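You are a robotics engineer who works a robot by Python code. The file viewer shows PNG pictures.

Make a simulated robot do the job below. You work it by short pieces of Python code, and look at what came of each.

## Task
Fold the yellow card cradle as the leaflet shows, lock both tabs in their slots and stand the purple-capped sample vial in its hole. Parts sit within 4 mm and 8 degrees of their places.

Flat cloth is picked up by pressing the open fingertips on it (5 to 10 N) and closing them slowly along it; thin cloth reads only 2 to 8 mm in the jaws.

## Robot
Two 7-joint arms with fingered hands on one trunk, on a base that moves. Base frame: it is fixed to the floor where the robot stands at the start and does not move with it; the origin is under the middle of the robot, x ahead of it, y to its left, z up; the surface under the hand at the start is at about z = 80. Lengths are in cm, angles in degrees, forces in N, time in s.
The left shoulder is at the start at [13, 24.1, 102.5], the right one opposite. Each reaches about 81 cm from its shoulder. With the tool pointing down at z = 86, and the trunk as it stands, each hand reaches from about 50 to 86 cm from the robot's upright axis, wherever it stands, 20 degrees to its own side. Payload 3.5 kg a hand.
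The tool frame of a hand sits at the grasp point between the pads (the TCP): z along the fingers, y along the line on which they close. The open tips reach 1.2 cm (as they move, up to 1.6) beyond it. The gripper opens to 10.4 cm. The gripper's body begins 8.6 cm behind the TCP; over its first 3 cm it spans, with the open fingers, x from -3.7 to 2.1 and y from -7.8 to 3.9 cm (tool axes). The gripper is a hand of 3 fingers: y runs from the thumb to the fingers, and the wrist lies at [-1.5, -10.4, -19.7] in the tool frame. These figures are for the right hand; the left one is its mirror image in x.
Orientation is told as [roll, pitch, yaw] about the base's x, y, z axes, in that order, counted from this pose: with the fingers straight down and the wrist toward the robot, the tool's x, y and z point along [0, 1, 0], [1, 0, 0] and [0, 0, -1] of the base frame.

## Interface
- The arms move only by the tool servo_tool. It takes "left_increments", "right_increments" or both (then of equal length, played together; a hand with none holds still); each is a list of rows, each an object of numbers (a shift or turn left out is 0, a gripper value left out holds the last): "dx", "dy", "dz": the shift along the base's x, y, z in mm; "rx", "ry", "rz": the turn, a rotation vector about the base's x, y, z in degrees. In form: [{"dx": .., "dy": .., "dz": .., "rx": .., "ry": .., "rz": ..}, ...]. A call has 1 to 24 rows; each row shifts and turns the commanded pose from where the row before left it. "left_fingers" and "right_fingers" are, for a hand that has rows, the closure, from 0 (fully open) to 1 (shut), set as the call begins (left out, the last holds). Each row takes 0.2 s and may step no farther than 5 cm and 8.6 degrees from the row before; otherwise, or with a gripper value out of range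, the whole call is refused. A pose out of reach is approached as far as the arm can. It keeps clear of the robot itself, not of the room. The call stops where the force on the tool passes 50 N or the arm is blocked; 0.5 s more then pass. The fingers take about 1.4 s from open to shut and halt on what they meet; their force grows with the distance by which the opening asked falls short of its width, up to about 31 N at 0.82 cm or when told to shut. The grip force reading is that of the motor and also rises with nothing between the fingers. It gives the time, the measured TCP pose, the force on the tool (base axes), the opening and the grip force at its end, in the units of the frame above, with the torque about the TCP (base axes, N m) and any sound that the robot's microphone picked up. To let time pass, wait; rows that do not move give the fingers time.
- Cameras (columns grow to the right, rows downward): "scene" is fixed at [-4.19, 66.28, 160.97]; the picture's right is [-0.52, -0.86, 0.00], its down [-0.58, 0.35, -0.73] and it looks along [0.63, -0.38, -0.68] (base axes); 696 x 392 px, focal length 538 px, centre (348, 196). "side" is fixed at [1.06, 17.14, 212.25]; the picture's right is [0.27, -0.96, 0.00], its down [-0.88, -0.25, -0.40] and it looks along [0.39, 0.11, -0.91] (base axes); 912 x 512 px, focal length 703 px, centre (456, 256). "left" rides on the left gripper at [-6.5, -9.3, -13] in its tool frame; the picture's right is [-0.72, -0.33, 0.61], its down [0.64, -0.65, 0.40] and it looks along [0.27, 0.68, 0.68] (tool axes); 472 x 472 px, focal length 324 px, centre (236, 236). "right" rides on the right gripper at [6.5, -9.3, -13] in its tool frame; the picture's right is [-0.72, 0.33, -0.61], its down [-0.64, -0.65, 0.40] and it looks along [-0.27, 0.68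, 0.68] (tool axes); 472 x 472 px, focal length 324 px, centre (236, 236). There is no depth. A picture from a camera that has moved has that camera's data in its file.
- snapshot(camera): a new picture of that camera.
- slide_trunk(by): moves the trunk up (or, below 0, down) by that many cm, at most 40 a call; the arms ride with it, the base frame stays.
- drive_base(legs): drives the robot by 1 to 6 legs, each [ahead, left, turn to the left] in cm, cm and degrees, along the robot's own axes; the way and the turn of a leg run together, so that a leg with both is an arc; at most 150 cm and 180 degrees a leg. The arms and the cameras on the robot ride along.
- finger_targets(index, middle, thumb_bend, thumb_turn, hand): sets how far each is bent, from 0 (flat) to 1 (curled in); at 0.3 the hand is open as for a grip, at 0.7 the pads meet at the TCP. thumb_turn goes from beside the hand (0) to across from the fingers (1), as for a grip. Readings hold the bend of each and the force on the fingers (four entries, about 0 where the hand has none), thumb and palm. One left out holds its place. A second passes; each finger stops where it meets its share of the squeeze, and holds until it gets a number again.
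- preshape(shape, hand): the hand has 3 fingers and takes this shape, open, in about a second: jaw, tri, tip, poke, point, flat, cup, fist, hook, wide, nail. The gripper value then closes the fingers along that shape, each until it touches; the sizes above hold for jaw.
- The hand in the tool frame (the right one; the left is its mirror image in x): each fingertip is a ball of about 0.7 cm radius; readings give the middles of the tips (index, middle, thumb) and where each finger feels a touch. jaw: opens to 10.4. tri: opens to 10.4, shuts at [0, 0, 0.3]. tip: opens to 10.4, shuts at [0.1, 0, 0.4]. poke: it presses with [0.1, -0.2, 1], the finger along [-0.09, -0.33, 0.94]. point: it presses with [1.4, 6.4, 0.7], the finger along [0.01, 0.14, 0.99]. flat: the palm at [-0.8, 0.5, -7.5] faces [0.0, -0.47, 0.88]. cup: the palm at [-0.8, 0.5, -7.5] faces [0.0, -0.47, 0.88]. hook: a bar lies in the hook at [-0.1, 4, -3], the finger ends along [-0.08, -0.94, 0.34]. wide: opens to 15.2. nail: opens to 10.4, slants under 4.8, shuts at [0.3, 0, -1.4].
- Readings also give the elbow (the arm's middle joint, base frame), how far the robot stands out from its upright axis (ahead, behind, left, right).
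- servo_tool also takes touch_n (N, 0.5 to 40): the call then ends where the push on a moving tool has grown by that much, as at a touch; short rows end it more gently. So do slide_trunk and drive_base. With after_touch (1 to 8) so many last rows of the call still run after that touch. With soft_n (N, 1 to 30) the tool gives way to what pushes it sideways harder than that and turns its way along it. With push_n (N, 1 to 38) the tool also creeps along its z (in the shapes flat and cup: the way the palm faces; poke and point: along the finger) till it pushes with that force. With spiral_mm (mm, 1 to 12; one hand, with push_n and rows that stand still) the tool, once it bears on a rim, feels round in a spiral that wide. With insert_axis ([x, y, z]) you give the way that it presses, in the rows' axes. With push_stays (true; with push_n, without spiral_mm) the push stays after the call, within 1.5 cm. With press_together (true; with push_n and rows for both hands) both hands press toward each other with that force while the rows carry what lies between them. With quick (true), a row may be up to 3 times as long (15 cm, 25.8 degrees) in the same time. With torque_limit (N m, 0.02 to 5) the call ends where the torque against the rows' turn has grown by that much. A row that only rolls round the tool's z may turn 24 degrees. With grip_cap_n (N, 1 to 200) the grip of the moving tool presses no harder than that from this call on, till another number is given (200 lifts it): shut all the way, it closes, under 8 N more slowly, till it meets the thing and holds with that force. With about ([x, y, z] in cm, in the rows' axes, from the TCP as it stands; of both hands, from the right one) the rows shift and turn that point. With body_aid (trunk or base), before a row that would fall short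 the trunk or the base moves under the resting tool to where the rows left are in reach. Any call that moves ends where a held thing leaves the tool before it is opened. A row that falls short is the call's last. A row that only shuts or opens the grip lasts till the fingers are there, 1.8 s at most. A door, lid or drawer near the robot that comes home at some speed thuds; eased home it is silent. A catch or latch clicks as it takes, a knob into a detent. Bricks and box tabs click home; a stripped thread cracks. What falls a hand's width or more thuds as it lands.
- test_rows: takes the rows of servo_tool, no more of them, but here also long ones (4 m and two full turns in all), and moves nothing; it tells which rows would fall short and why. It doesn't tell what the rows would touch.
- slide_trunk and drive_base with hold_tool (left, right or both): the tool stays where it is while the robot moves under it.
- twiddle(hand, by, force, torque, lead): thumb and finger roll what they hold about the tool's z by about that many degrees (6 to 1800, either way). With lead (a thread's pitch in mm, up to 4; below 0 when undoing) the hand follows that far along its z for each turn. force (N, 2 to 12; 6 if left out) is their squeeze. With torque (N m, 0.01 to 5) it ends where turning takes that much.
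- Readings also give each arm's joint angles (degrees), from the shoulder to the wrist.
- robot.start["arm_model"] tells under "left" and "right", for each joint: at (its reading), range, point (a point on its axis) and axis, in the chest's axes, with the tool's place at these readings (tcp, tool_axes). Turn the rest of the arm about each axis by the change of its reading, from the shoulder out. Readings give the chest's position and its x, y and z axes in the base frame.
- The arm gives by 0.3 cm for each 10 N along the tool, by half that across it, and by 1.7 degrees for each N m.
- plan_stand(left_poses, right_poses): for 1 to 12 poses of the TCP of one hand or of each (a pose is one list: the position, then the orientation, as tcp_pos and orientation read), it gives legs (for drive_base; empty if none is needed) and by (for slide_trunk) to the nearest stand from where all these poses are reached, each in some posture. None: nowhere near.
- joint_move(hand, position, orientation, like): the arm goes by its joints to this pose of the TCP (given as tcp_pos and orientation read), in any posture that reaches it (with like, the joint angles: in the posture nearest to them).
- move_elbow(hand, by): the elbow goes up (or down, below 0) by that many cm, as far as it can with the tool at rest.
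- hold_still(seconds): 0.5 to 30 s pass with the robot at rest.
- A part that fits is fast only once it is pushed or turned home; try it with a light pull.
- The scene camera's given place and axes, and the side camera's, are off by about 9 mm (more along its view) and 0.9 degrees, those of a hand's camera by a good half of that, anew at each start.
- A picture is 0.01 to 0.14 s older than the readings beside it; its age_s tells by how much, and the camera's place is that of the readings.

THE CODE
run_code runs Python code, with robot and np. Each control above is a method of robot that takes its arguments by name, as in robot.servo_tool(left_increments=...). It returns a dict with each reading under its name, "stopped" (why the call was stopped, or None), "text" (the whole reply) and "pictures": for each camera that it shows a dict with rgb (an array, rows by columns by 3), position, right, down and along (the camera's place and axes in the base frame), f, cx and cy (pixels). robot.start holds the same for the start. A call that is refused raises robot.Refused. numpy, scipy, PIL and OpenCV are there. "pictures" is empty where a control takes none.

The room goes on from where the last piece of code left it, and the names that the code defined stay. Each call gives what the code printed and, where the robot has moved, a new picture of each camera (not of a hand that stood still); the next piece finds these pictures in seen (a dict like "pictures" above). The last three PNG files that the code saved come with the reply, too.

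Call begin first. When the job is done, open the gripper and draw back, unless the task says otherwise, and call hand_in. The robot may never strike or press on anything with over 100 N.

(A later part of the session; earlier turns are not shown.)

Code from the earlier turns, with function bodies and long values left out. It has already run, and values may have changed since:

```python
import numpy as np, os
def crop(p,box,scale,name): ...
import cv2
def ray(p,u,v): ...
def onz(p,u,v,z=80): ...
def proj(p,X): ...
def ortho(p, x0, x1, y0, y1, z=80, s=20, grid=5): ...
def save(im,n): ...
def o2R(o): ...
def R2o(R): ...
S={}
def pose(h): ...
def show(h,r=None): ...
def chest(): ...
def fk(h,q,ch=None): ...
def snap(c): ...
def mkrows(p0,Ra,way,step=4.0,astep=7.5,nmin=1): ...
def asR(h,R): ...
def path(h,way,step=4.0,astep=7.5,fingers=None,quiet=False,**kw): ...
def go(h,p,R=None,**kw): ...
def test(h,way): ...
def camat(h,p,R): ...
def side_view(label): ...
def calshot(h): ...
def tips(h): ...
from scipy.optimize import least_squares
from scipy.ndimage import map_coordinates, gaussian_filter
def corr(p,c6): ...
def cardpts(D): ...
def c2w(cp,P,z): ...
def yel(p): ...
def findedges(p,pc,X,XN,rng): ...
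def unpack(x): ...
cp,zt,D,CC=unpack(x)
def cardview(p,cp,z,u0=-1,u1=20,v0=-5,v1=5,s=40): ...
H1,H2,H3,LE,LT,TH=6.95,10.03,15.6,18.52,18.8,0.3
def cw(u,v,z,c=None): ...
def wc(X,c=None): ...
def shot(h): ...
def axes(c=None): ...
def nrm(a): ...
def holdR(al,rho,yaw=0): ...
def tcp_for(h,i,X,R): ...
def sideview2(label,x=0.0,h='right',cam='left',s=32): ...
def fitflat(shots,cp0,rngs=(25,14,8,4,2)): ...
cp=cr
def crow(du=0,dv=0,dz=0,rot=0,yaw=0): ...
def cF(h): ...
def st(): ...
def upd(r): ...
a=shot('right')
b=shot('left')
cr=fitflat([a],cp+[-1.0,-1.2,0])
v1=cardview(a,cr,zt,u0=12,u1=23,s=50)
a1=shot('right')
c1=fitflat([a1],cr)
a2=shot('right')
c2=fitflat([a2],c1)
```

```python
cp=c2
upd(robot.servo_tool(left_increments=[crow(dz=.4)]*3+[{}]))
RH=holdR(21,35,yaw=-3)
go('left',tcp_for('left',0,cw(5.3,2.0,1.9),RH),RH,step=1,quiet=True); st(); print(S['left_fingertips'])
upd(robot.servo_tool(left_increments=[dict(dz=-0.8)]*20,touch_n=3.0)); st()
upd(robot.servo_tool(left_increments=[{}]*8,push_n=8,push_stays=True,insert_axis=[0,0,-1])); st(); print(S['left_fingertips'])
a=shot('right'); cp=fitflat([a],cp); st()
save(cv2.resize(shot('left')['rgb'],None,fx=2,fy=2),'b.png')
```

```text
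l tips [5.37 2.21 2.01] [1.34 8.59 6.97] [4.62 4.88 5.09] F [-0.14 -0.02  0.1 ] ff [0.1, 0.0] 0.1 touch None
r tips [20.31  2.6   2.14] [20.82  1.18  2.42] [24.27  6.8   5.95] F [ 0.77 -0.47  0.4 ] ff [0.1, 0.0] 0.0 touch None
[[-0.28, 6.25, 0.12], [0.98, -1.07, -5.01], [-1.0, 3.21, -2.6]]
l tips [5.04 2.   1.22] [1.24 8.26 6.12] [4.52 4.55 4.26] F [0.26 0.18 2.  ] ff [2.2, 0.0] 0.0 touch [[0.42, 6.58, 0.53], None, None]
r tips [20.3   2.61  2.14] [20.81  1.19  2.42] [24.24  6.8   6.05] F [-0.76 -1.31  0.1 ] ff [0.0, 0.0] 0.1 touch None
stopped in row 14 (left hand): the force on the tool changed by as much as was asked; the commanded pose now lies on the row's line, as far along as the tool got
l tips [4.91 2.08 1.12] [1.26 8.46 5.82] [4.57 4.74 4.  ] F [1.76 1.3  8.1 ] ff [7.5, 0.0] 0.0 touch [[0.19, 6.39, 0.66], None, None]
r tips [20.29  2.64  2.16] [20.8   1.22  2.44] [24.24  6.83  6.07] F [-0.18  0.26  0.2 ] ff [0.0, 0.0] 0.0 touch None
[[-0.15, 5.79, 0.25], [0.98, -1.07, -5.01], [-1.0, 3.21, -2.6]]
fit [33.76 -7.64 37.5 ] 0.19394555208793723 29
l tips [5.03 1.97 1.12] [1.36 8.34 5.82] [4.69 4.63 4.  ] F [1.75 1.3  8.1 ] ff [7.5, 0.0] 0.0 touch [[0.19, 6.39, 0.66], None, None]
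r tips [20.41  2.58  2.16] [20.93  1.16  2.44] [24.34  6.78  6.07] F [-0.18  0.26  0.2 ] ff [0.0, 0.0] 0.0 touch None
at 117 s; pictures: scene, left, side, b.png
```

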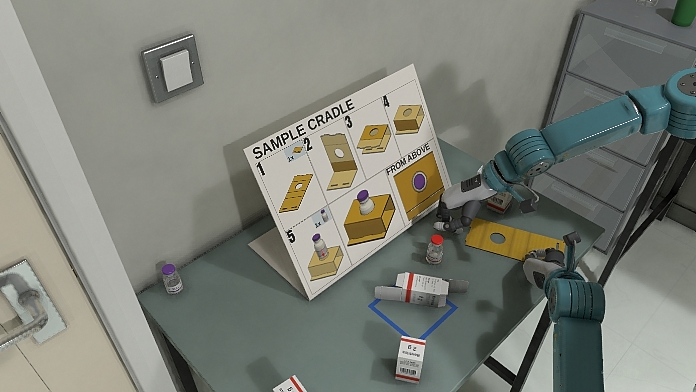

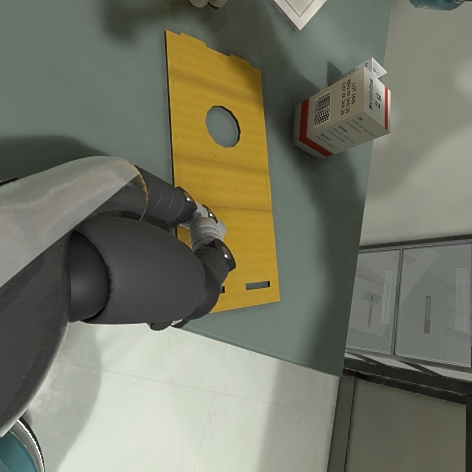

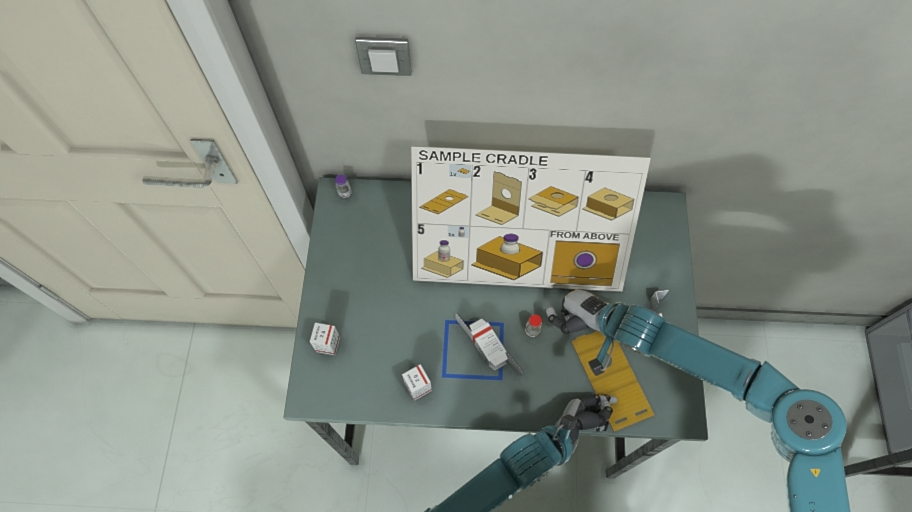

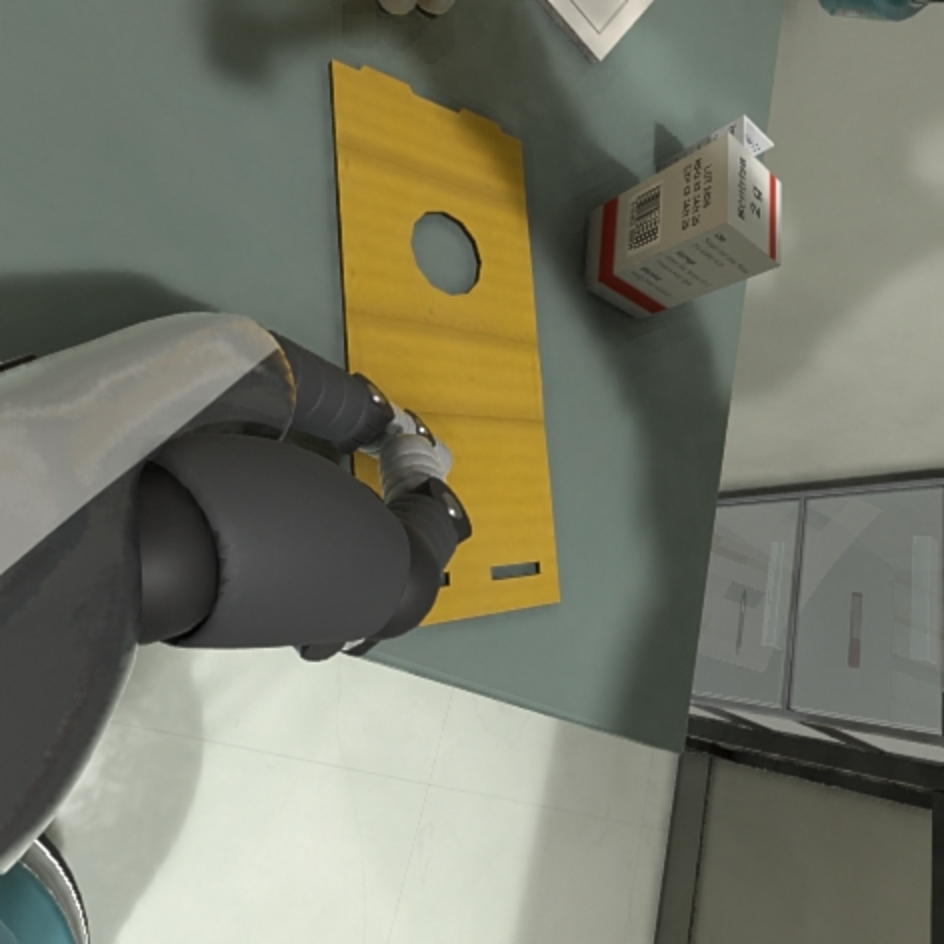

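```python
RS=o2R([0,0,cp[2]+12])
go('right',tcp_for('right',0,cw(20.0,2.1,1.3),RS),RS,step=1,quiet=True); st()
upd(robot.servo_tool(right_increments=[dict(dz=-0.4)]*20,touch_n=1.0)); st(); print(S['right_fingertips'])
upd(robot.servo_tool(right_increments=[crow(du=-.06)]*22,touch_n=2.5)); st(); print(S['right_fingertips'])
upd(robot.hold_still(seconds=0.8)); st(); print(S['right_fingertips'])
a=shot('right'); b=shot('left'); cr=fitflat([a],cp)
crop(a,(130,200,330,400),4,'a.png'); crop(b,(130,0,330,140),5,'b.png')
```

```text
l tips [5.03 1.97 1.11] [1.36 8.34 5.81] [4.69 4.63 3.99] F [0.38 1.98 7.1 ] ff [7.4, 0.1] 0.1 touch [[0.21, 6.43, 0.72], None, None]
r tips [20.13  2.14  1.24] [20.61  0.7   1.51] [24.15  6.24  5.16] F [-0.1 -0.3  0.3] ff [0.0, 0.1] 0.1 touch None
l tips [5.03 1.96 1.11] [1.36 8.33 5.81] [4.68 4.62 3.99] F [0.26 1.82 7.1 ] ff [7.2, 0.1] 0.0 touch [[0.23, 6.36, 0.73], None, None]
r tips [19.99  2.07  0.74] [20.47  0.64  1.01] [24.    6.18  4.66] F [-0.46 -0.27  1.9 ] ff [1.8, 0.0] 0.0 touch [[0.84, -1.21, 0.11], None, None]
stopped in row 19 (right hand): the force on the tool changed by as much as was asked; the commanded pose now lies on the row's line, as far along as the tool got
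[[0.47, -0.76, -0.7], [-1.03, -0.59, -0.98], [3.65, 4.05, -4.59]]
l tips [4.67 1.79 1.15] [1.19 8.19 5.72] [4.48 4.47 3.9 ] F [-0.37  0.66  6.4 ] ff [6.2, 0.1] 0.1 touch [[0.18, 6.34, 0.71], None, None]
r tips [18.98  2.03  0.78] [19.65  0.57  1.02] [23.19  6.11  4.67] F [2.78 0.01 0.6 ] ff [3.6, 0.1] 0.1 touch [[0.78, -1.31, -0.05], None, None]
stopped in row 17 (right hand): the force on the tool changed by as much as was asked; the commanded pose now lies on the row's line, as far along as the tool got
[[0.54, -0.94, -0.73], [-1.03, -0.59, -0.98], [3.65, 4.05, -4.59]]
l tips [4.69 1.79 1.13] [1.19 8.19 5.69] [4.5  4.48 3.88] F [0.57 1.07 8.3 ] ff [7.6, 0.1] 0.1 touch [[0.18, 6.3, 0.65], None, None]
r tips [18.98  2.11  0.78] [19.42  0.55  0.96] [22.95  6.09  4.61] F [0.4 0.2 0.3] ff [0.3, 0.1] 0.0 touch None
[[0.59, -0.69, -0.79], [-1.03, -0.59, -0.98], [3.65, 4.05, -4.59]]
fit [33.57 -7.87 38.01] 0.1571724678436671 33
at 127 s; pictures: scene, right, side, a.png, b.png
```

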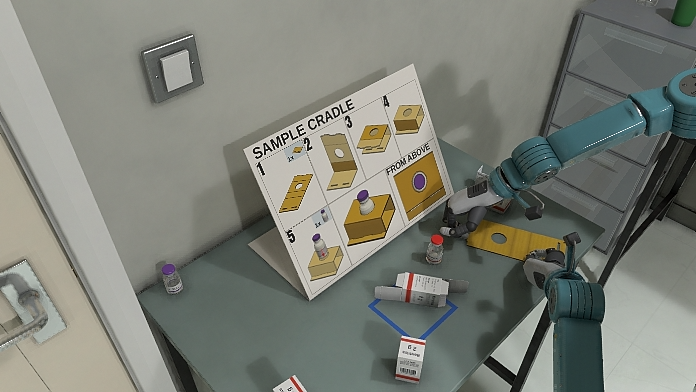

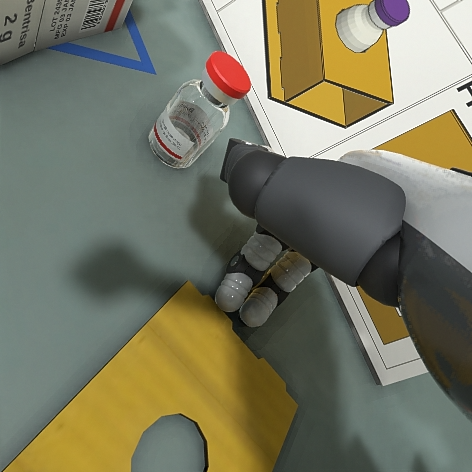

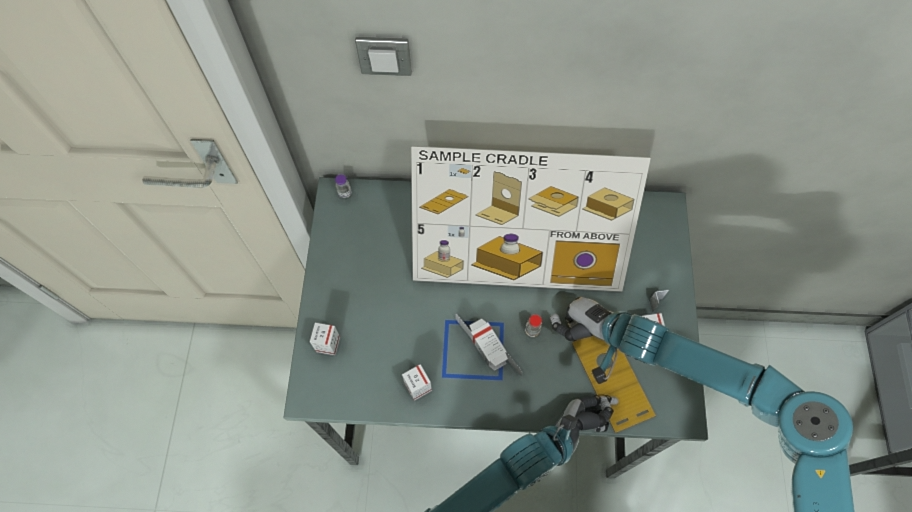

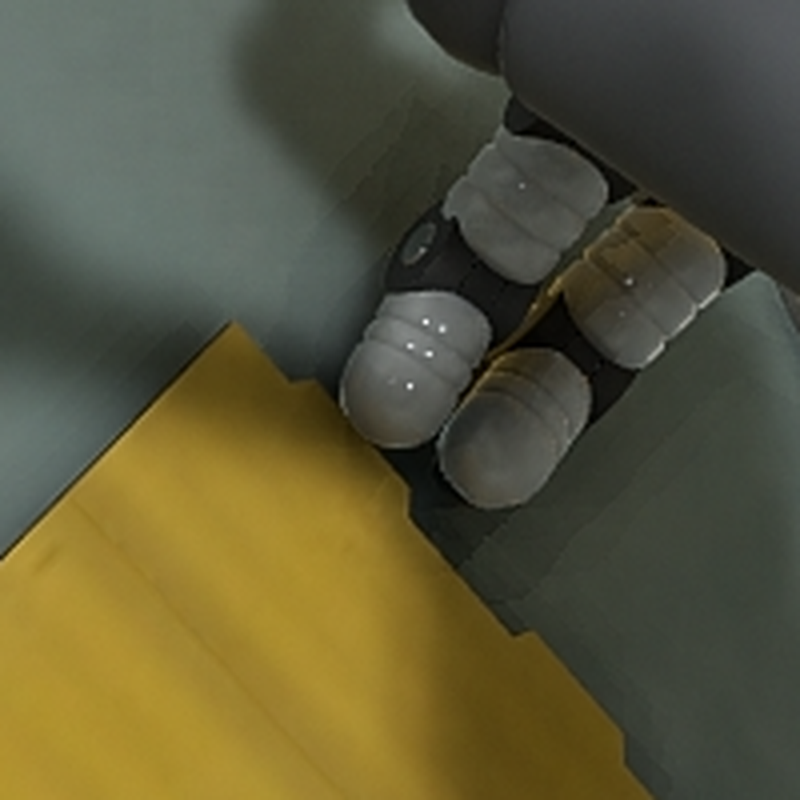

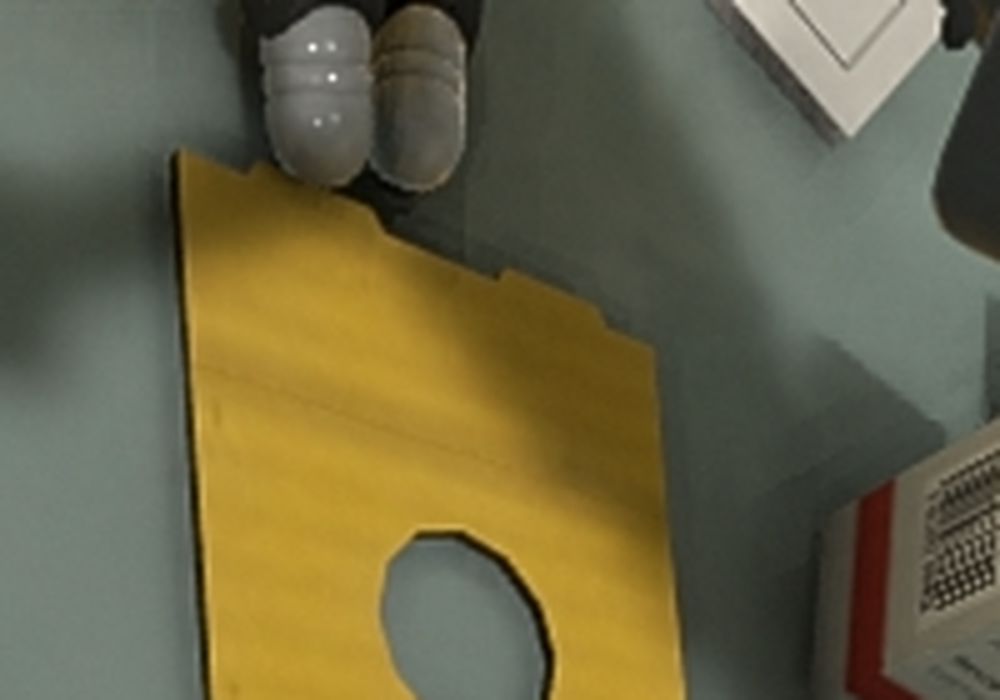

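```python
cp=cr; eu,ev,ez=axes()
Rr=LT-H1
ths=np.radians(np.linspace(0,15,17))
rows=[{}]*3+[crow(du=Rr*(np.cos(b_)-np.cos(a_)),dz=Rr*(np.sin(b_)-np.sin(a_))) for a_,b_ in zip(ths[:-1],ths[1:])]
upd(robot.servo_tool(right_increments=rows,push_n=2.5,insert_axis=[float(x) for x in -eu])); st(); print(S['right_fingertips'])
a=shot('right'); b=shot('left')
crop(a,(130,200,330,400),4,'a.png'); crop(b,(100,0,340,240),4,'b.png')
```

```text
l tips [5.07 1.84 1.2 ] [1.7  8.31 5.68] [4.96 4.55 3.87] F [-0.99  0.52  6.9 ] ff [7.7, 0.0] 0.0 touch [[0.18, 6.05, 0.78], None, None]
r tips [18.23  1.93  3.94] [18.64  0.49  4.15] [22.23  5.99  7.8 ] F [-0.23  0.68 -0.1 ] ff [0.0, 0.0] 0.1 touch None
[[0.47, -0.7, -0.76], [-1.03, -0.59, -0.98], [3.65, 4.05, -4.59]]
at 131 s; pictures: scene, right, side, a.png, b.png
```

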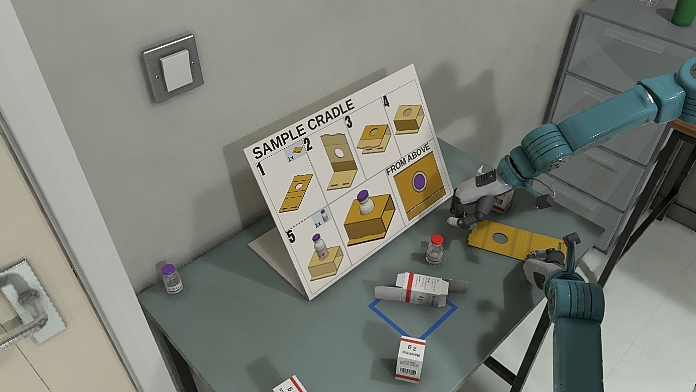

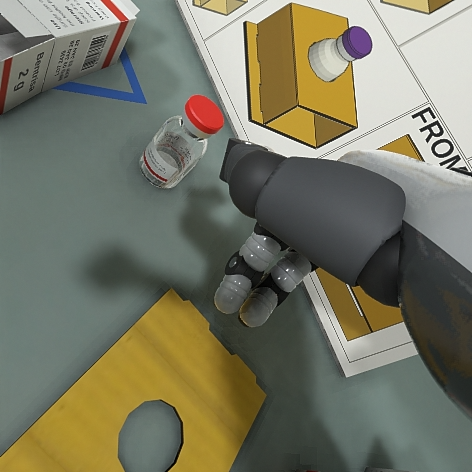

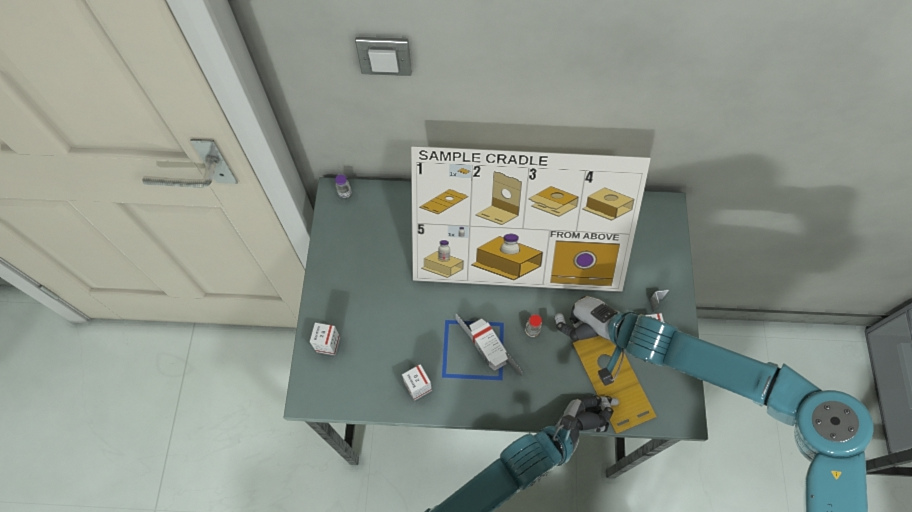

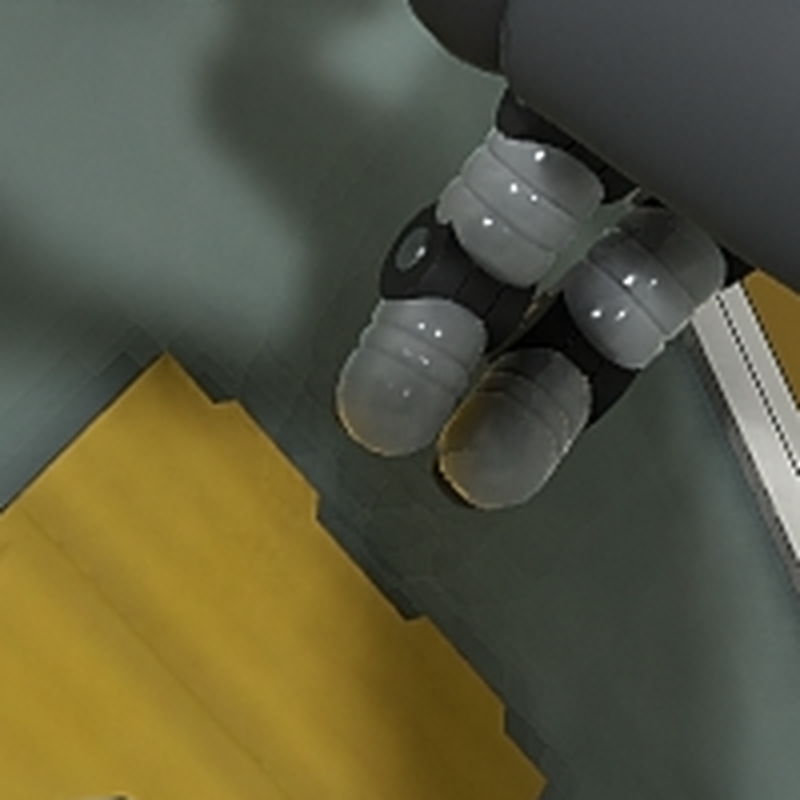

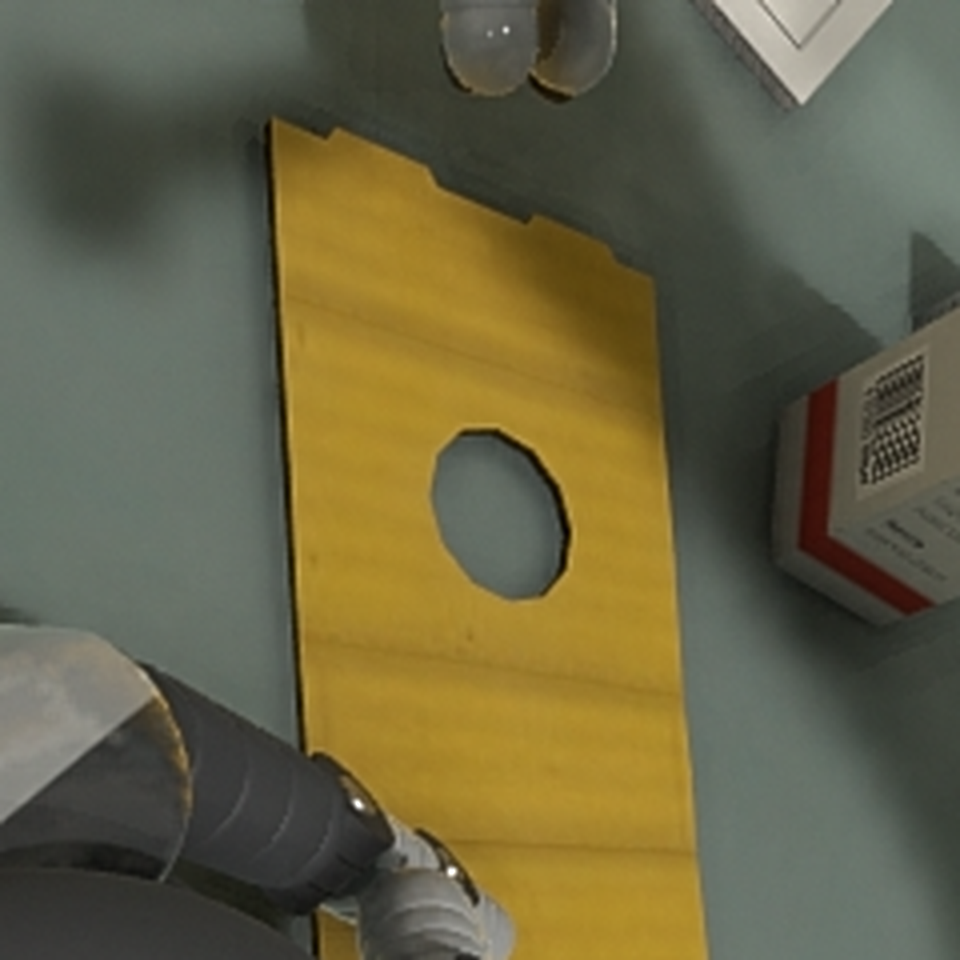

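```python
HS=[0,H1,H2,H3,99]
def card3d(x,P,n):
    # x: cx,cy,yaw,t1,t2,t3 ; P (s,v); n offset along inner normal from mid-plane
    P=np.atleast_2d(np.asarray(P,float)); n=np.zeros(len(P))+n
    ang=np.radians(np.cumsum([0,x[3],x[4],x[5]])); org=[np.array([0,0.12])]
    for i in range(3): org.append(org[-1]+(HS[i+1]-HS[i])*np.array([np.cos(ang[i]),np.sin(ang[i])]))
    k=np.clip(np.searchsorted(HS,P[:,0])-1,0,3); o=np.array(org)[k]; a_=ang[k]; l=P[:,0]-np.array(HS)[k]
    u=o[:,0]+l*np.cos(a_)-n*np.sin(a_); z=o[:,1]+l*np.sin(a_)+n*np.cos(a_)
    return c2w(x[:3],np.stack([u,P[:,1]],1),80+z)
def fit3d(shots,x0,free,rngs=(12,7,4,2),prior=None,verbose=True):
    x=np.array(x0,float); P_,N_=cardpts(D); free=list(free)
    for rng in rngs:
        obs=[]
        for p in shots:
            pc=corr(p,CC[p['hand']]); X0=card3d(x,P_,0); nn=card3d(x,P_,1)-X0
            sg=np.sign(((pc['position']-X0)*nn).sum(1)); n=sg*0.1
            X=card3d(x,P_,n); XN=card3d(x,P_+.02*N_,n); T=card3d(x,P_+.02*N_[:,::-1]*[1,-1],n)
            uv=proj(pc,X); t=proj(pc,T)-uv; t/=np.linalg.norm(t,axis=1)[:,None]
            nv=np.stack([t[:,1],-t[:,0]],1); nv*=np.sign(((proj(pc,XN)-uv)*nv).sum(1))[:,None]
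            s=np.arange(-rng,rng+.01,.2); Q=uv[:,None]+s[None,:,None]*nv[:,None]
            val=map_coordinates(yel(p),[Q[...,1]-.5,Q[...,0]-.5],order=1,cval=np.nan)
            g=np.nan_to_num(-(val[:,5:]-val[:,:-5])); sc=(s[5:]+s[:-5])/2; k=g.argmax(1)
            ok=(g.max(1)>14)&~np.isnan(val).any(1)&(k>0)&(k<len(sc)-1)
            obs.append((pc,n,uv+sc[k][:,None]*nv,nv,ok))
        def f(y):
            z=x.copy(); z[free]=y
            o=[(((proj(pc,card3d(z,P_,n))-e)*nv).sum(1))[ok] for pc,n,e,nv,ok in obs]
            if prior is not None: o.append((z-np.array(x0))*np.array(prior))
            return np.concatenate(o)
        s=least_squares(f,x[free],loss='soft_l1',f_scale=.7); x[free]=s.x
    if verbose: print('fit3d',x,round(np.median(np.abs(s.fun)),2),len(s.fun))
    return x
def outline():
    w=D[0];L=[]
    ss=[0,H1,H2,H3,LE]
    for g in(1,-1):
        L.append([(s,g*w) for s in ss]); L.append([(1.15,g*.91),(1.61,g*.91),(1.61,g*3.26),(1.15,g*3.26),(1.15,g*.91)])
        L.append([(LE,g*w),(LE,g*3.15),(LT,g*3.0),(LT,g*1.15),(LE,g*1.0),(LE,0)])
    for s in ss[:4]: L.append([(s,-w),(s,w)])
    L.append([(12.81+1.53*np.cos(t),1.53*np.sin(t)) for t in np.linspace(0,2*np.pi,13)])
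    return L
def overlay(p,x,scale=3,box=None,pts=None):
    pc=corr(p,CC[p['hand']]); im=cv2.resize(np.ascontiguousarray(p['rgb']),None,fx=scale,fy=scale,interpolation=cv2.INTER_CUBIC)
    allp=[]
    for l in outline():
        uv=proj(pc,card3d(x,l,0))*scale; allp.append(uv); cv2.polylines(im,[np.round(uv).astype(np.int32)],False,(255,0,255),1,cv2.LINE_AA)
    if pts is not None:
        for q in proj(pc,pts)*scale: cv2.circle(im,(int(q[0]),int(q[1])),4,(0,255,0),1)
    if box is None:
        A=np.vstack(allp); lo=np.clip(A.min(0)-40*scale,0,None).astype(int); hi=(A.max(0)+40*scale).astype(int); return im[lo[1]:hi[1],lo[0]:hi[0]]
    return im[box[1]*scale:box[3]*scale,box[0]*scale:box[2]*scale]
X=fit3d([a],[*cp,0,0,0],[0,1,2,3]); fit3d([b],[*cp,0,0,0],[0,1,2,3]); X=fit3d([a,b],X,[0,1,2,3])
save(overlay(a,X),'a.png'); save(overlay(b,X),'b.png')
```

```text
fit3d [33.49 -8.09 38.13  1.2   0.    0.  ] 0.19 44
fit3d [33.41 -8.48 38.85  2.19  0.    0.  ] 0.45 89
fit3d [33.44 -8.53 39.44  2.99  0.    0.  ] 0.4 98
at 131 s; pictures: a.png, b.png
```

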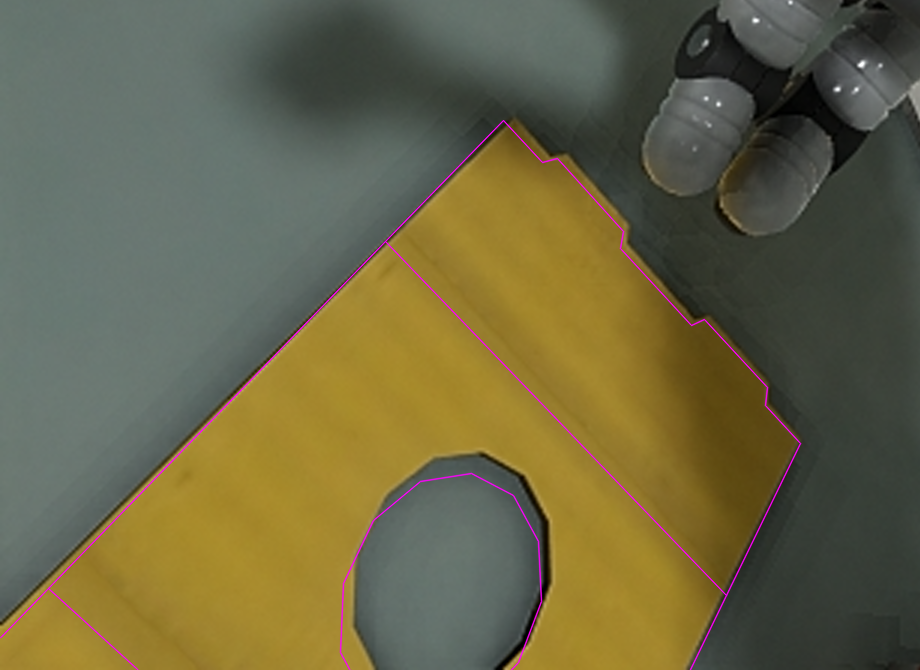

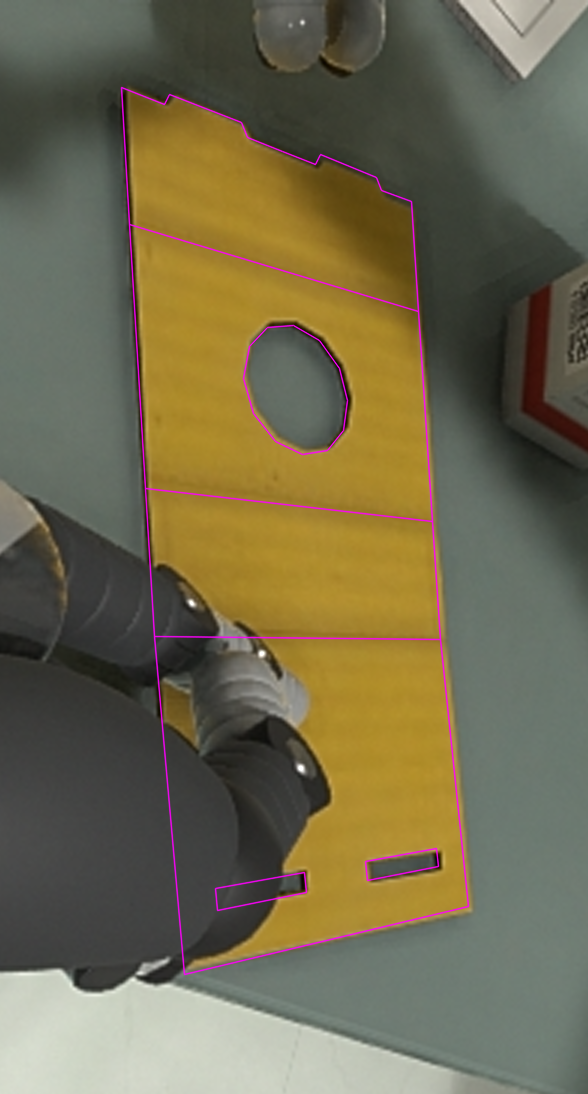

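```python
cp=np.array([33.49,-8.09,38.13]); eu,ev,ez=axes(); RS=o2R([0,0,cp[2]+12])
path('right',[(tcp_for('right',0,cw(20.2,1.9,3.0),RS),RS),(tcp_for('right',0,cw(20.2,1.9,1.3),RS),RS)],step=1,quiet=True)
upd(robot.servo_tool(right_increments=[dict(dz=-0.5)]*20,touch_n=1.0)); st()
upd(robot.servo_tool(right_increments=[crow(du=-.07)]*20,touch_n=1.5)); st()
a=shot('right'); b=shot('left')
i1=cv2.resize(a['rgb'][200:400,130:330],None,fx=3,fy=3); i2=cv2.resize(b['rgb'][0:200,130:330],None,fx=3,fy=3)
save(np.hstack([i1,i2]),'a.png')
```

```text
l tips [5.28 1.96 1.2 ] [1.92 8.43 5.68] [5.17 4.67 3.87] F [-0.07 -0.58  6.9 ] ff [7.4, 0.0] 0.0 touch [[0.21, 6.08, 0.75], None, None]
r tips [20.17  1.92  0.83] [20.65  0.49  0.99] [24.26  6.01  4.59] F [-0.75 -1.44  1.4 ] ff [2.8, 0.1] 0.0 touch [[0.82, -1.23, 0.0], None, None]
stopped in row 13 (right hand): the force on the tool changed by as much as was asked; the commanded pose now lies on the row's line, as far along as the tool got
l tips [5.28 1.96 1.2 ] [1.92 8.43 5.68] [5.18 4.66 3.87] F [-0.87  0.68  7.6 ] ff [7.6, 0.0] 0.0 touch [[0.19, 6.12, 0.85], None, None]
r tips [20.09  2.16  0.86] [20.46  0.63  0.95] [24.07  6.16  4.54] F [-1.03 -0.34 -1.  ] ff [0.0, 0.0] 0.0 touch None
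stopped in row 5 (right hand): the force on the tool changed by as much as was asked; the commanded pose now lies on the row's line, as far along as the tool got
at 137 s; pictures: scene, right, side, a.png
```

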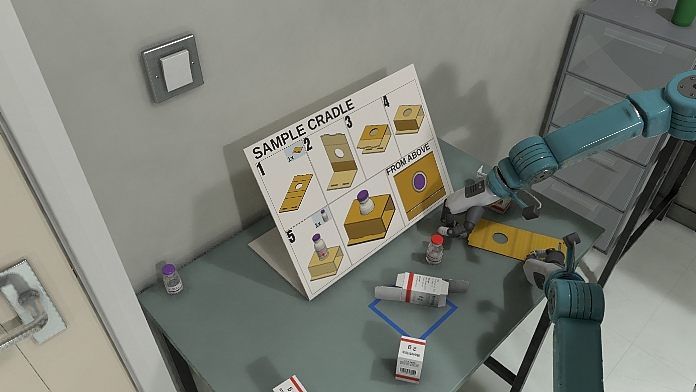

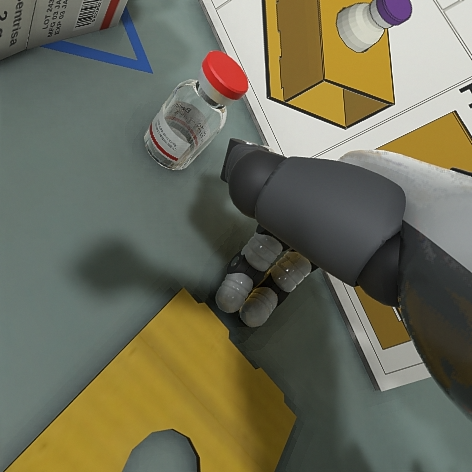

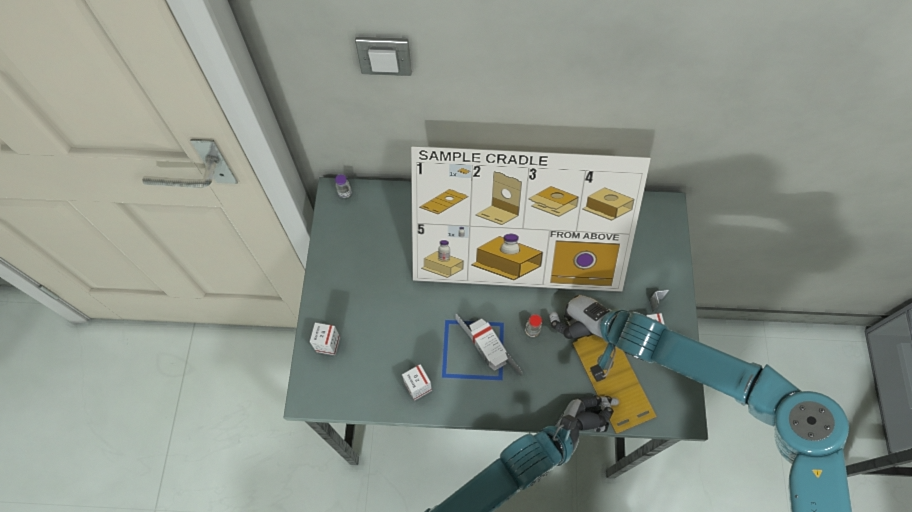

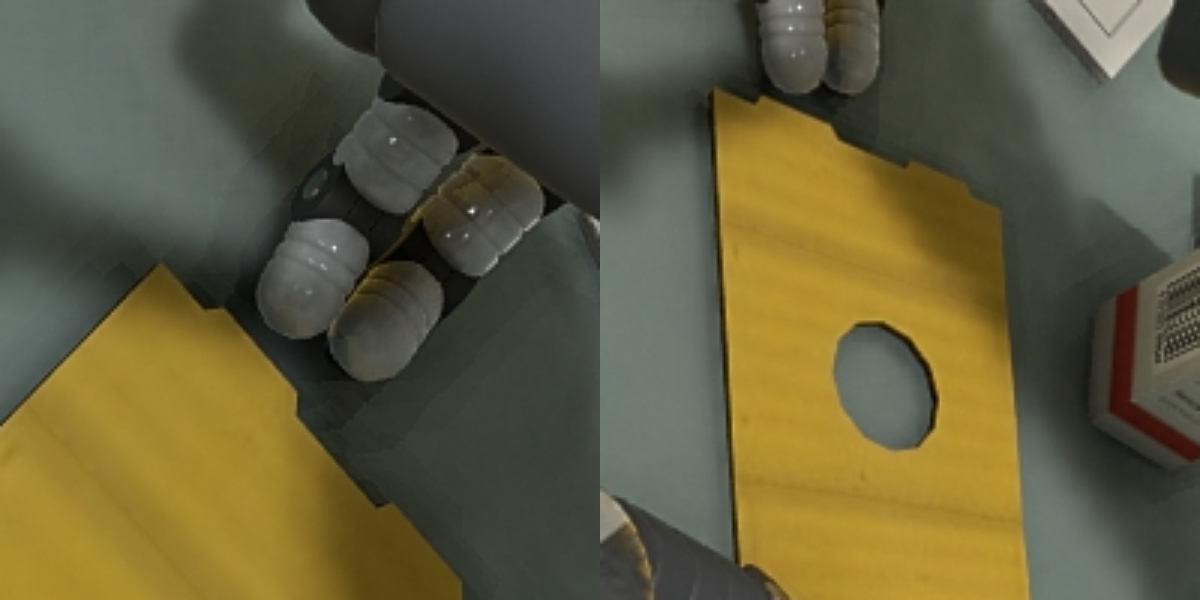

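```python
upd(robot.servo_tool(right_increments=[crow(du=-.07)]*12,touch_n=2.0)); st()
if wc(tips('right'))[0][0]<19.65:
    ths=np.radians(np.concatenate([[1],np.linspace(2,36,21)]))
    rows=[{}]*3+[crow(du=Rr*(np.cos(b_)-np.cos(a_)),dz=Rr*(np.sin(b_)-np.sin(a_))) for a_,b_ in zip(ths[:-1],ths[1:])]
    ax=-eu*np.cos(np.radians(15))-ez*np.sin(np.radians(15))
    upd(robot.servo_tool(right_increments=rows,push_n=2.5,insert_axis=[float(x) for x in ax])); st()
a=shot('right'); b=shot('left')
X=fit3d([b],[33.41,-8.48,38.85,20,0,0],[0,1,2,3],rngs=(30,15,7,4,2))
save(overlay(b,X),'b.png')
```

```text
l tips [5.28 1.96 1.2 ] [1.92 8.43 5.68] [5.17 4.67 3.87] F [-0.15  1.26  7.9 ] ff [7.7, 0.0] 0.0 touch [[0.23, 6.11, 0.85], None, None]
r tips [19.74  2.05  0.88] [20.3   0.55  1.14] [23.89  6.07  4.75] F [0.87 0.46 2.8 ] ff [2.5, 0.0] 0.0 touch [[0.84, -1.23, 0.16], None, None]
stopped in row 7 (right hand): the force on the tool changed by as much as was asked; the commanded pose now lies on the row's line, as far along as the tool got
fit3d [33.43 -8.49 38.97  2.22  0.    0.  ] 0.48 90
at 139 s; pictures: scene, side, b.png
```

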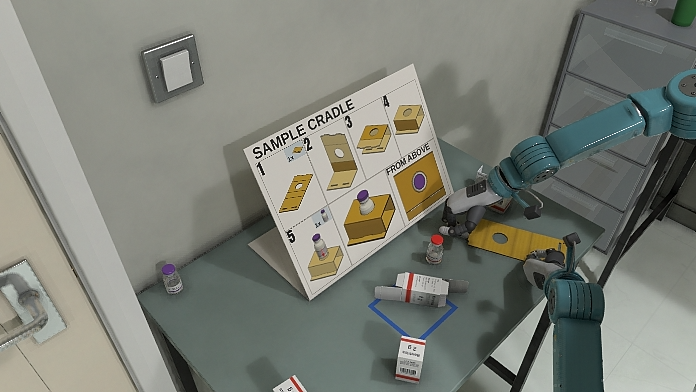

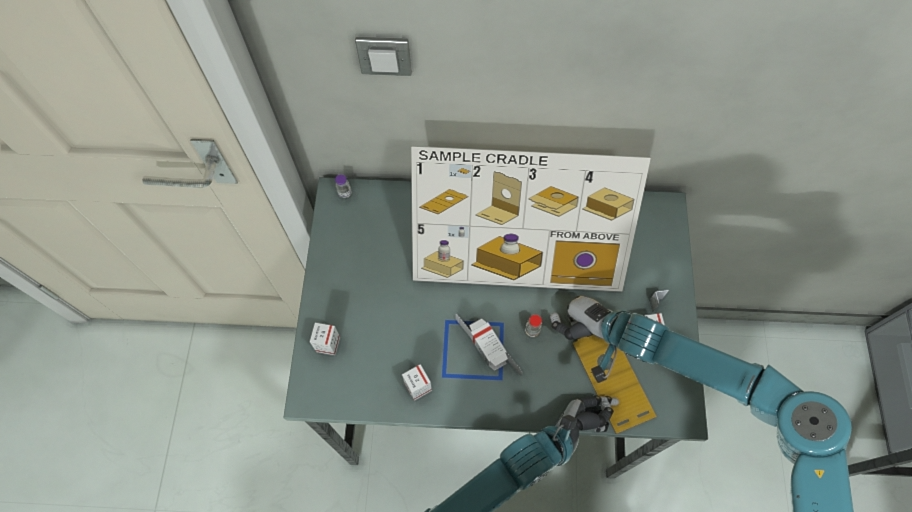

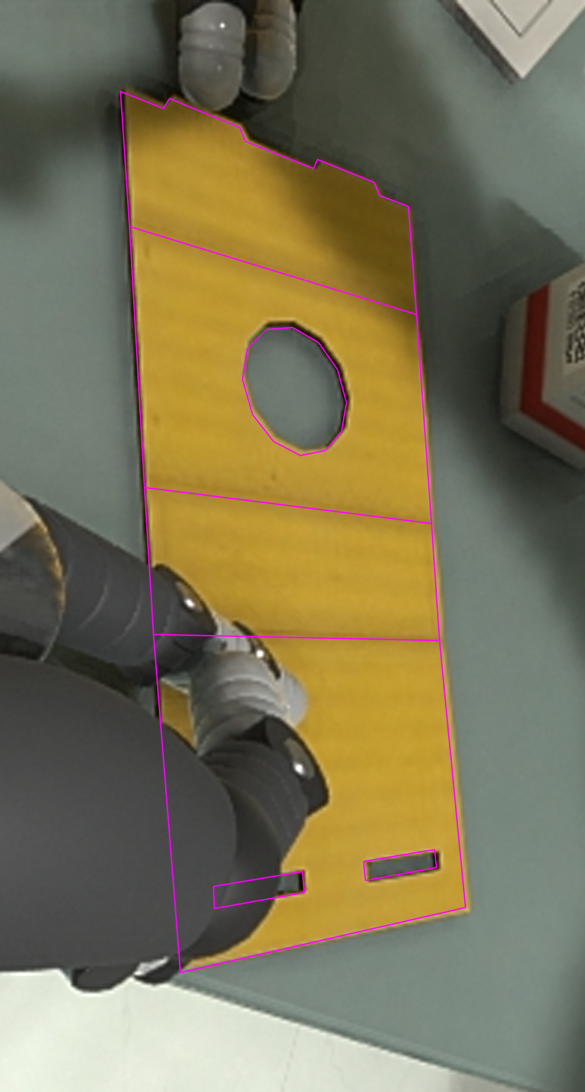

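```python
ths=np.radians(np.concatenate([[1],np.linspace(2,36,20)]))
rows=[crow(du=-.15)]*2+[{}]*2+[crow(du=Rr*(np.cos(b_)-np.cos(a_)),dz=Rr*(np.sin(b_)-np.sin(a_))) for a_,b_ in zip(ths[:-1],ths[1:])]
ax=-eu*np.cos(np.radians(15))-ez*np.sin(np.radians(15))
upd(robot.servo_tool(right_increments=rows,push_n=2.5,insert_axis=[float(x) for x in ax])); st()
a=shot('right'); b=shot('left')
X=fit3d([b],[33.41,-8.48,38.85,20,0,0],[0,1,2,3],rngs=(30,15,7,4,2))
save(overlay(b,X),'b.png')
```

```text
l tips [5.28 1.96 1.19] [1.92 8.43 5.67] [5.17 4.67 3.86] F [-0.21 -0.6   7.5 ] ff [7.3, 0.0] 0.0 touch [[0.2, 6.09, 0.8], None, None]
r tips [15.64  1.95  6.94] [16.01  0.53  7.28] [19.55  6.17 10.84] F [ 1.18 -0.93  0.3 ] ff [0.0, 0.0] 0.0 touch None
fit3d [33.38 -8.51 38.66  1.47  0.    0.  ] 0.55 90
at 144 s; pictures: scene, right, side, b.png
```

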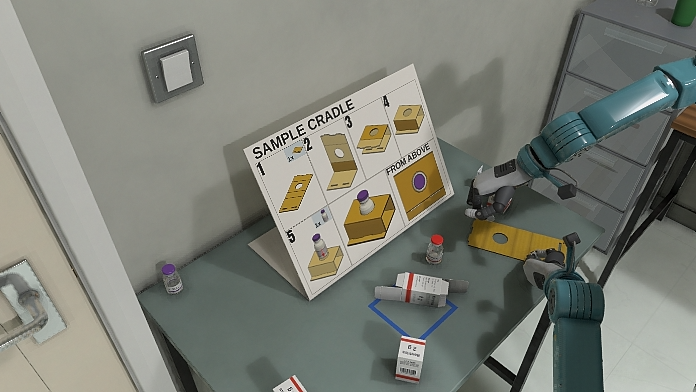

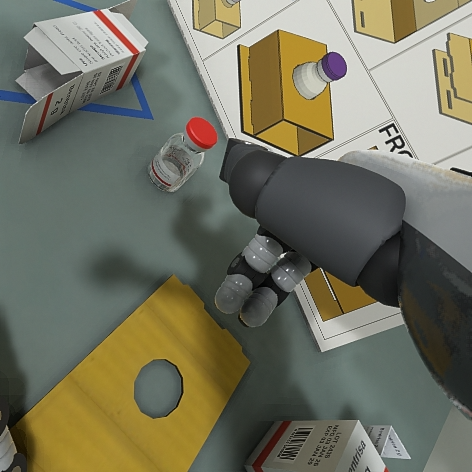

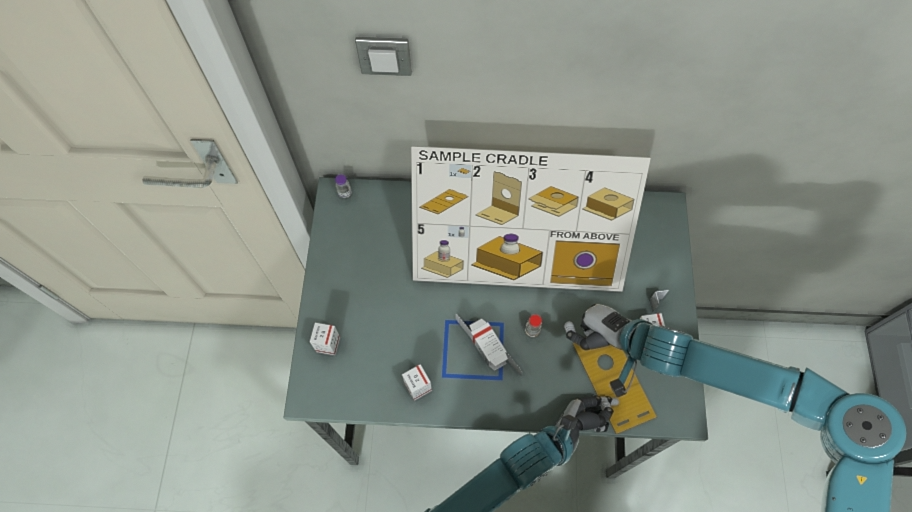

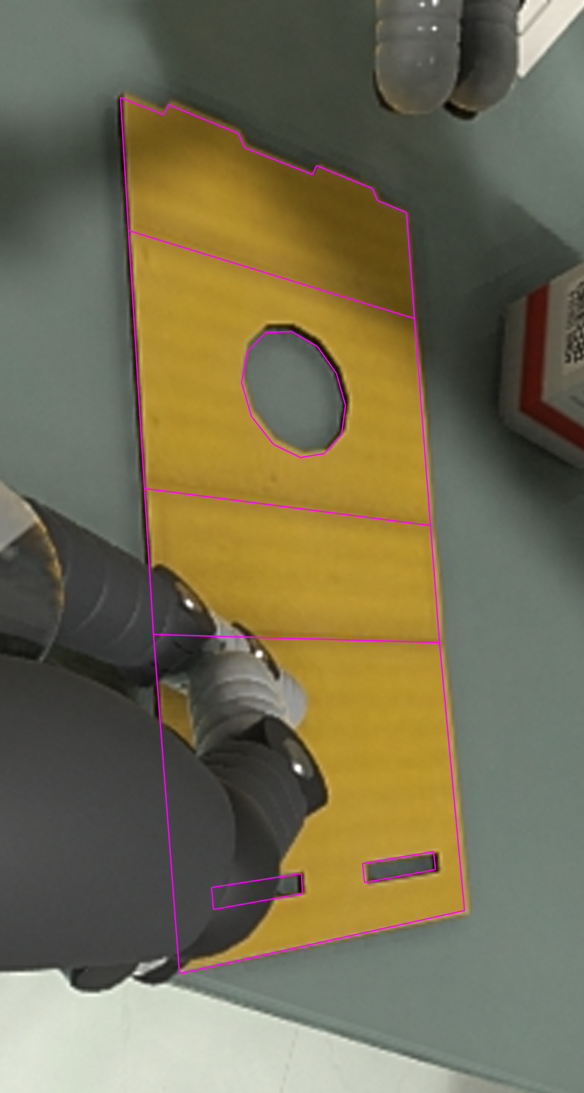

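```python
X=fit3d([a],[*cp,0,0,0],[0,1,2,3]); X=fit3d([a],[*cp,0,0,0],[0,1,2])
save(overlay(a,X),'a.png')
print(S['text'][-1500:])
```

```text
fit3d [33.41 -8.06 38.07  0.61  0.    0.  ] 0.11 55
fit3d [33.43 -8.02 37.9   0.    0.    0.  ] 0.3 55
clock: 144.2
left_tcp_pos: [32.37, -4.7, 84.68]
left_orientation: [-74.6, 40.4, 23.9]
left_force: [0.2, -0.6, 7.5]
left_still pressing with: 8
left_moment: [0.06, -0.3, 0.01]
left_width: 2.29
left_grip_force: 3.2
left_shape: fingers
left_bend: [0.34, 0.95, 1.0, 0.95]
left_finger forces: [7.3, 0.0, 0.1, 0.1, 0.0, 0.0]
left_fingertips: [[-0.21, 5.52, 0.31], [0.98, -1.07, -5.01], [-1.0, 3.21, -2.6]]
left_touch: [[0.2, 6.09, 0.8], -, -]
left_joint angles: [24.5, 18.0, -43.5, 118.9, 28.3, -58.0, 114.4]
left_elbow: [-1.66, 26.75, 84.79]
right_tcp_pos: [45.35, 3.33, 86.3]
right_orientation: [0.0, 0.1, 49.8]
right_force: [1.5, 0.0, 0.3]
right_moment: [-0.02, 0.04, 0.0]
right_width: 5.31
right_grip_force: 0.2
right_shape: fingers
right_bend: [0.77, 0.77, 1.0, 0.18]
right_finger forces: [0.0, 0.0, 0.0, 0.1, 0.0, 0.0]
right_fingertips: [[0.43, -0.67, -0.64], [-1.03, -0.59, -0.98], [3.78, 4.01, -4.55]]
right_joint angles: [105.1, 21.6, -109.0, 90.0, -112.6, 42.6, -135.0]
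right_elbow: [32.47, -31.44, 114.26]
right joints allow a turn about the tool's z of: [120.0, -10.0]
trunk travel left (down, up): [-22.8, 52.6]
robot x, y, heading: [-11.68, -7.41, 12.7]
stands out: [63.3, 24.0, 38.4, 39.7]
chest position: [-5.09, -6.27, 113.39]
chest axes: [[0.957, 0.2179, -0.1915], [-0.222, 0.9751, 0.0], [0.1868, 0.0425, 0.9815]]
at 144 s; pictures: a.png
```

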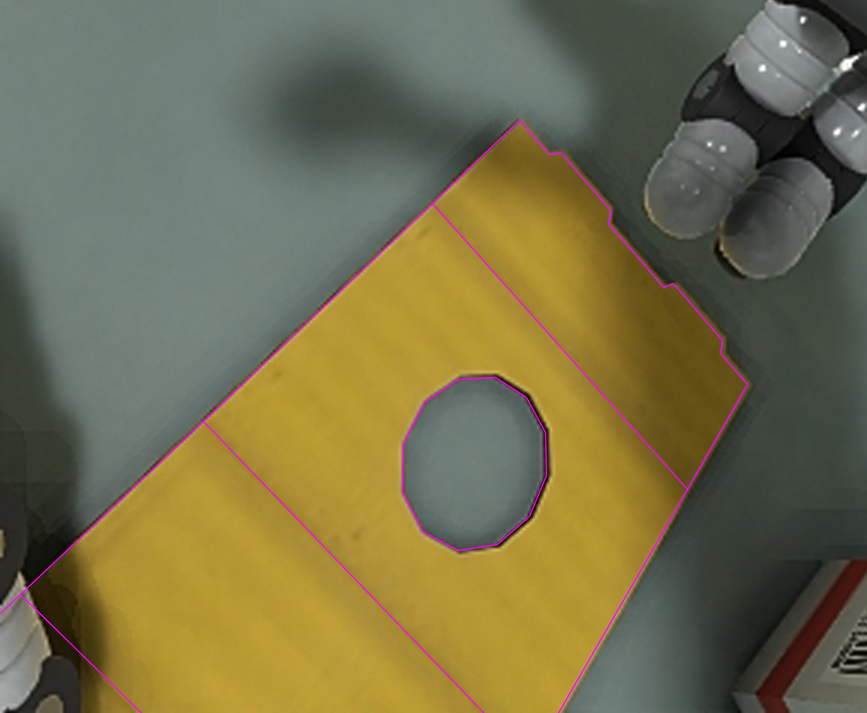

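```python
cp=np.array([33.42,-8.04,38.0]); eu,ev,ez=axes(); RN=o2R([0,0,cp[2]])
go('right',cw(16.4,0,8),RN,quiet=True)
upd(robot.preshape(shape='nail',hand='right'))
upd(robot.servo_tool(right_increments=[{}]*2,right_fingers=0.55)); print(S['right_width'],S['right_fingertips']); st()
mid=(np.array(S['right_fingertips'][0])+S['right_fingertips'][2])/2
go('right',cw(16.42,0,2.2)-RN@mid,RN,step=1.5,quiet=True); st()
a=shot('right'); X=fit3d([a],[*cp,0,0,0],[0,1,2]); save(overlay(a,X),'a.png')
```

```text
4.75 [[0.03, 3.02, -1.38], [-0.9, -0.45, -4.73], [0.03, -3.17, -1.36]]
l tips [5.3  1.89 1.18] [1.92 8.35 5.66] [5.19 4.6  3.85] F [-0.34 -0.11  6.9 ] ff [7.3, 0.0] 0.0 touch [[0.21, 6.04, 0.82], None, None]
r tips [19.47 -0.03  9.33] [16.01 -0.99 12.68] [13.28 -0.06  9.31] F [ 0.35 -0.53 -0.5 ] ff [0.1, 0.0] 0.0 touch None
l tips [5.3  1.89 1.19] [1.92 8.35 5.67] [5.19 4.6  3.86] F [-0.61  0.35  6.7 ] ff [7.4, 0.1] 0.1 touch [[0.17, 6.15, 0.76], None, None]
r tips [19.38  0.21  2.29] [15.91 -0.7   5.64] [13.19  0.23  2.27] F [-0.47  0.37  0.1 ] ff [0.1, 0.0] 0.0 touch None
fit3d [33.4  -8.15 38.05  0.    0.    0.  ] 0.23 36
at 149 s; pictures: scene, right, side, a.png
```

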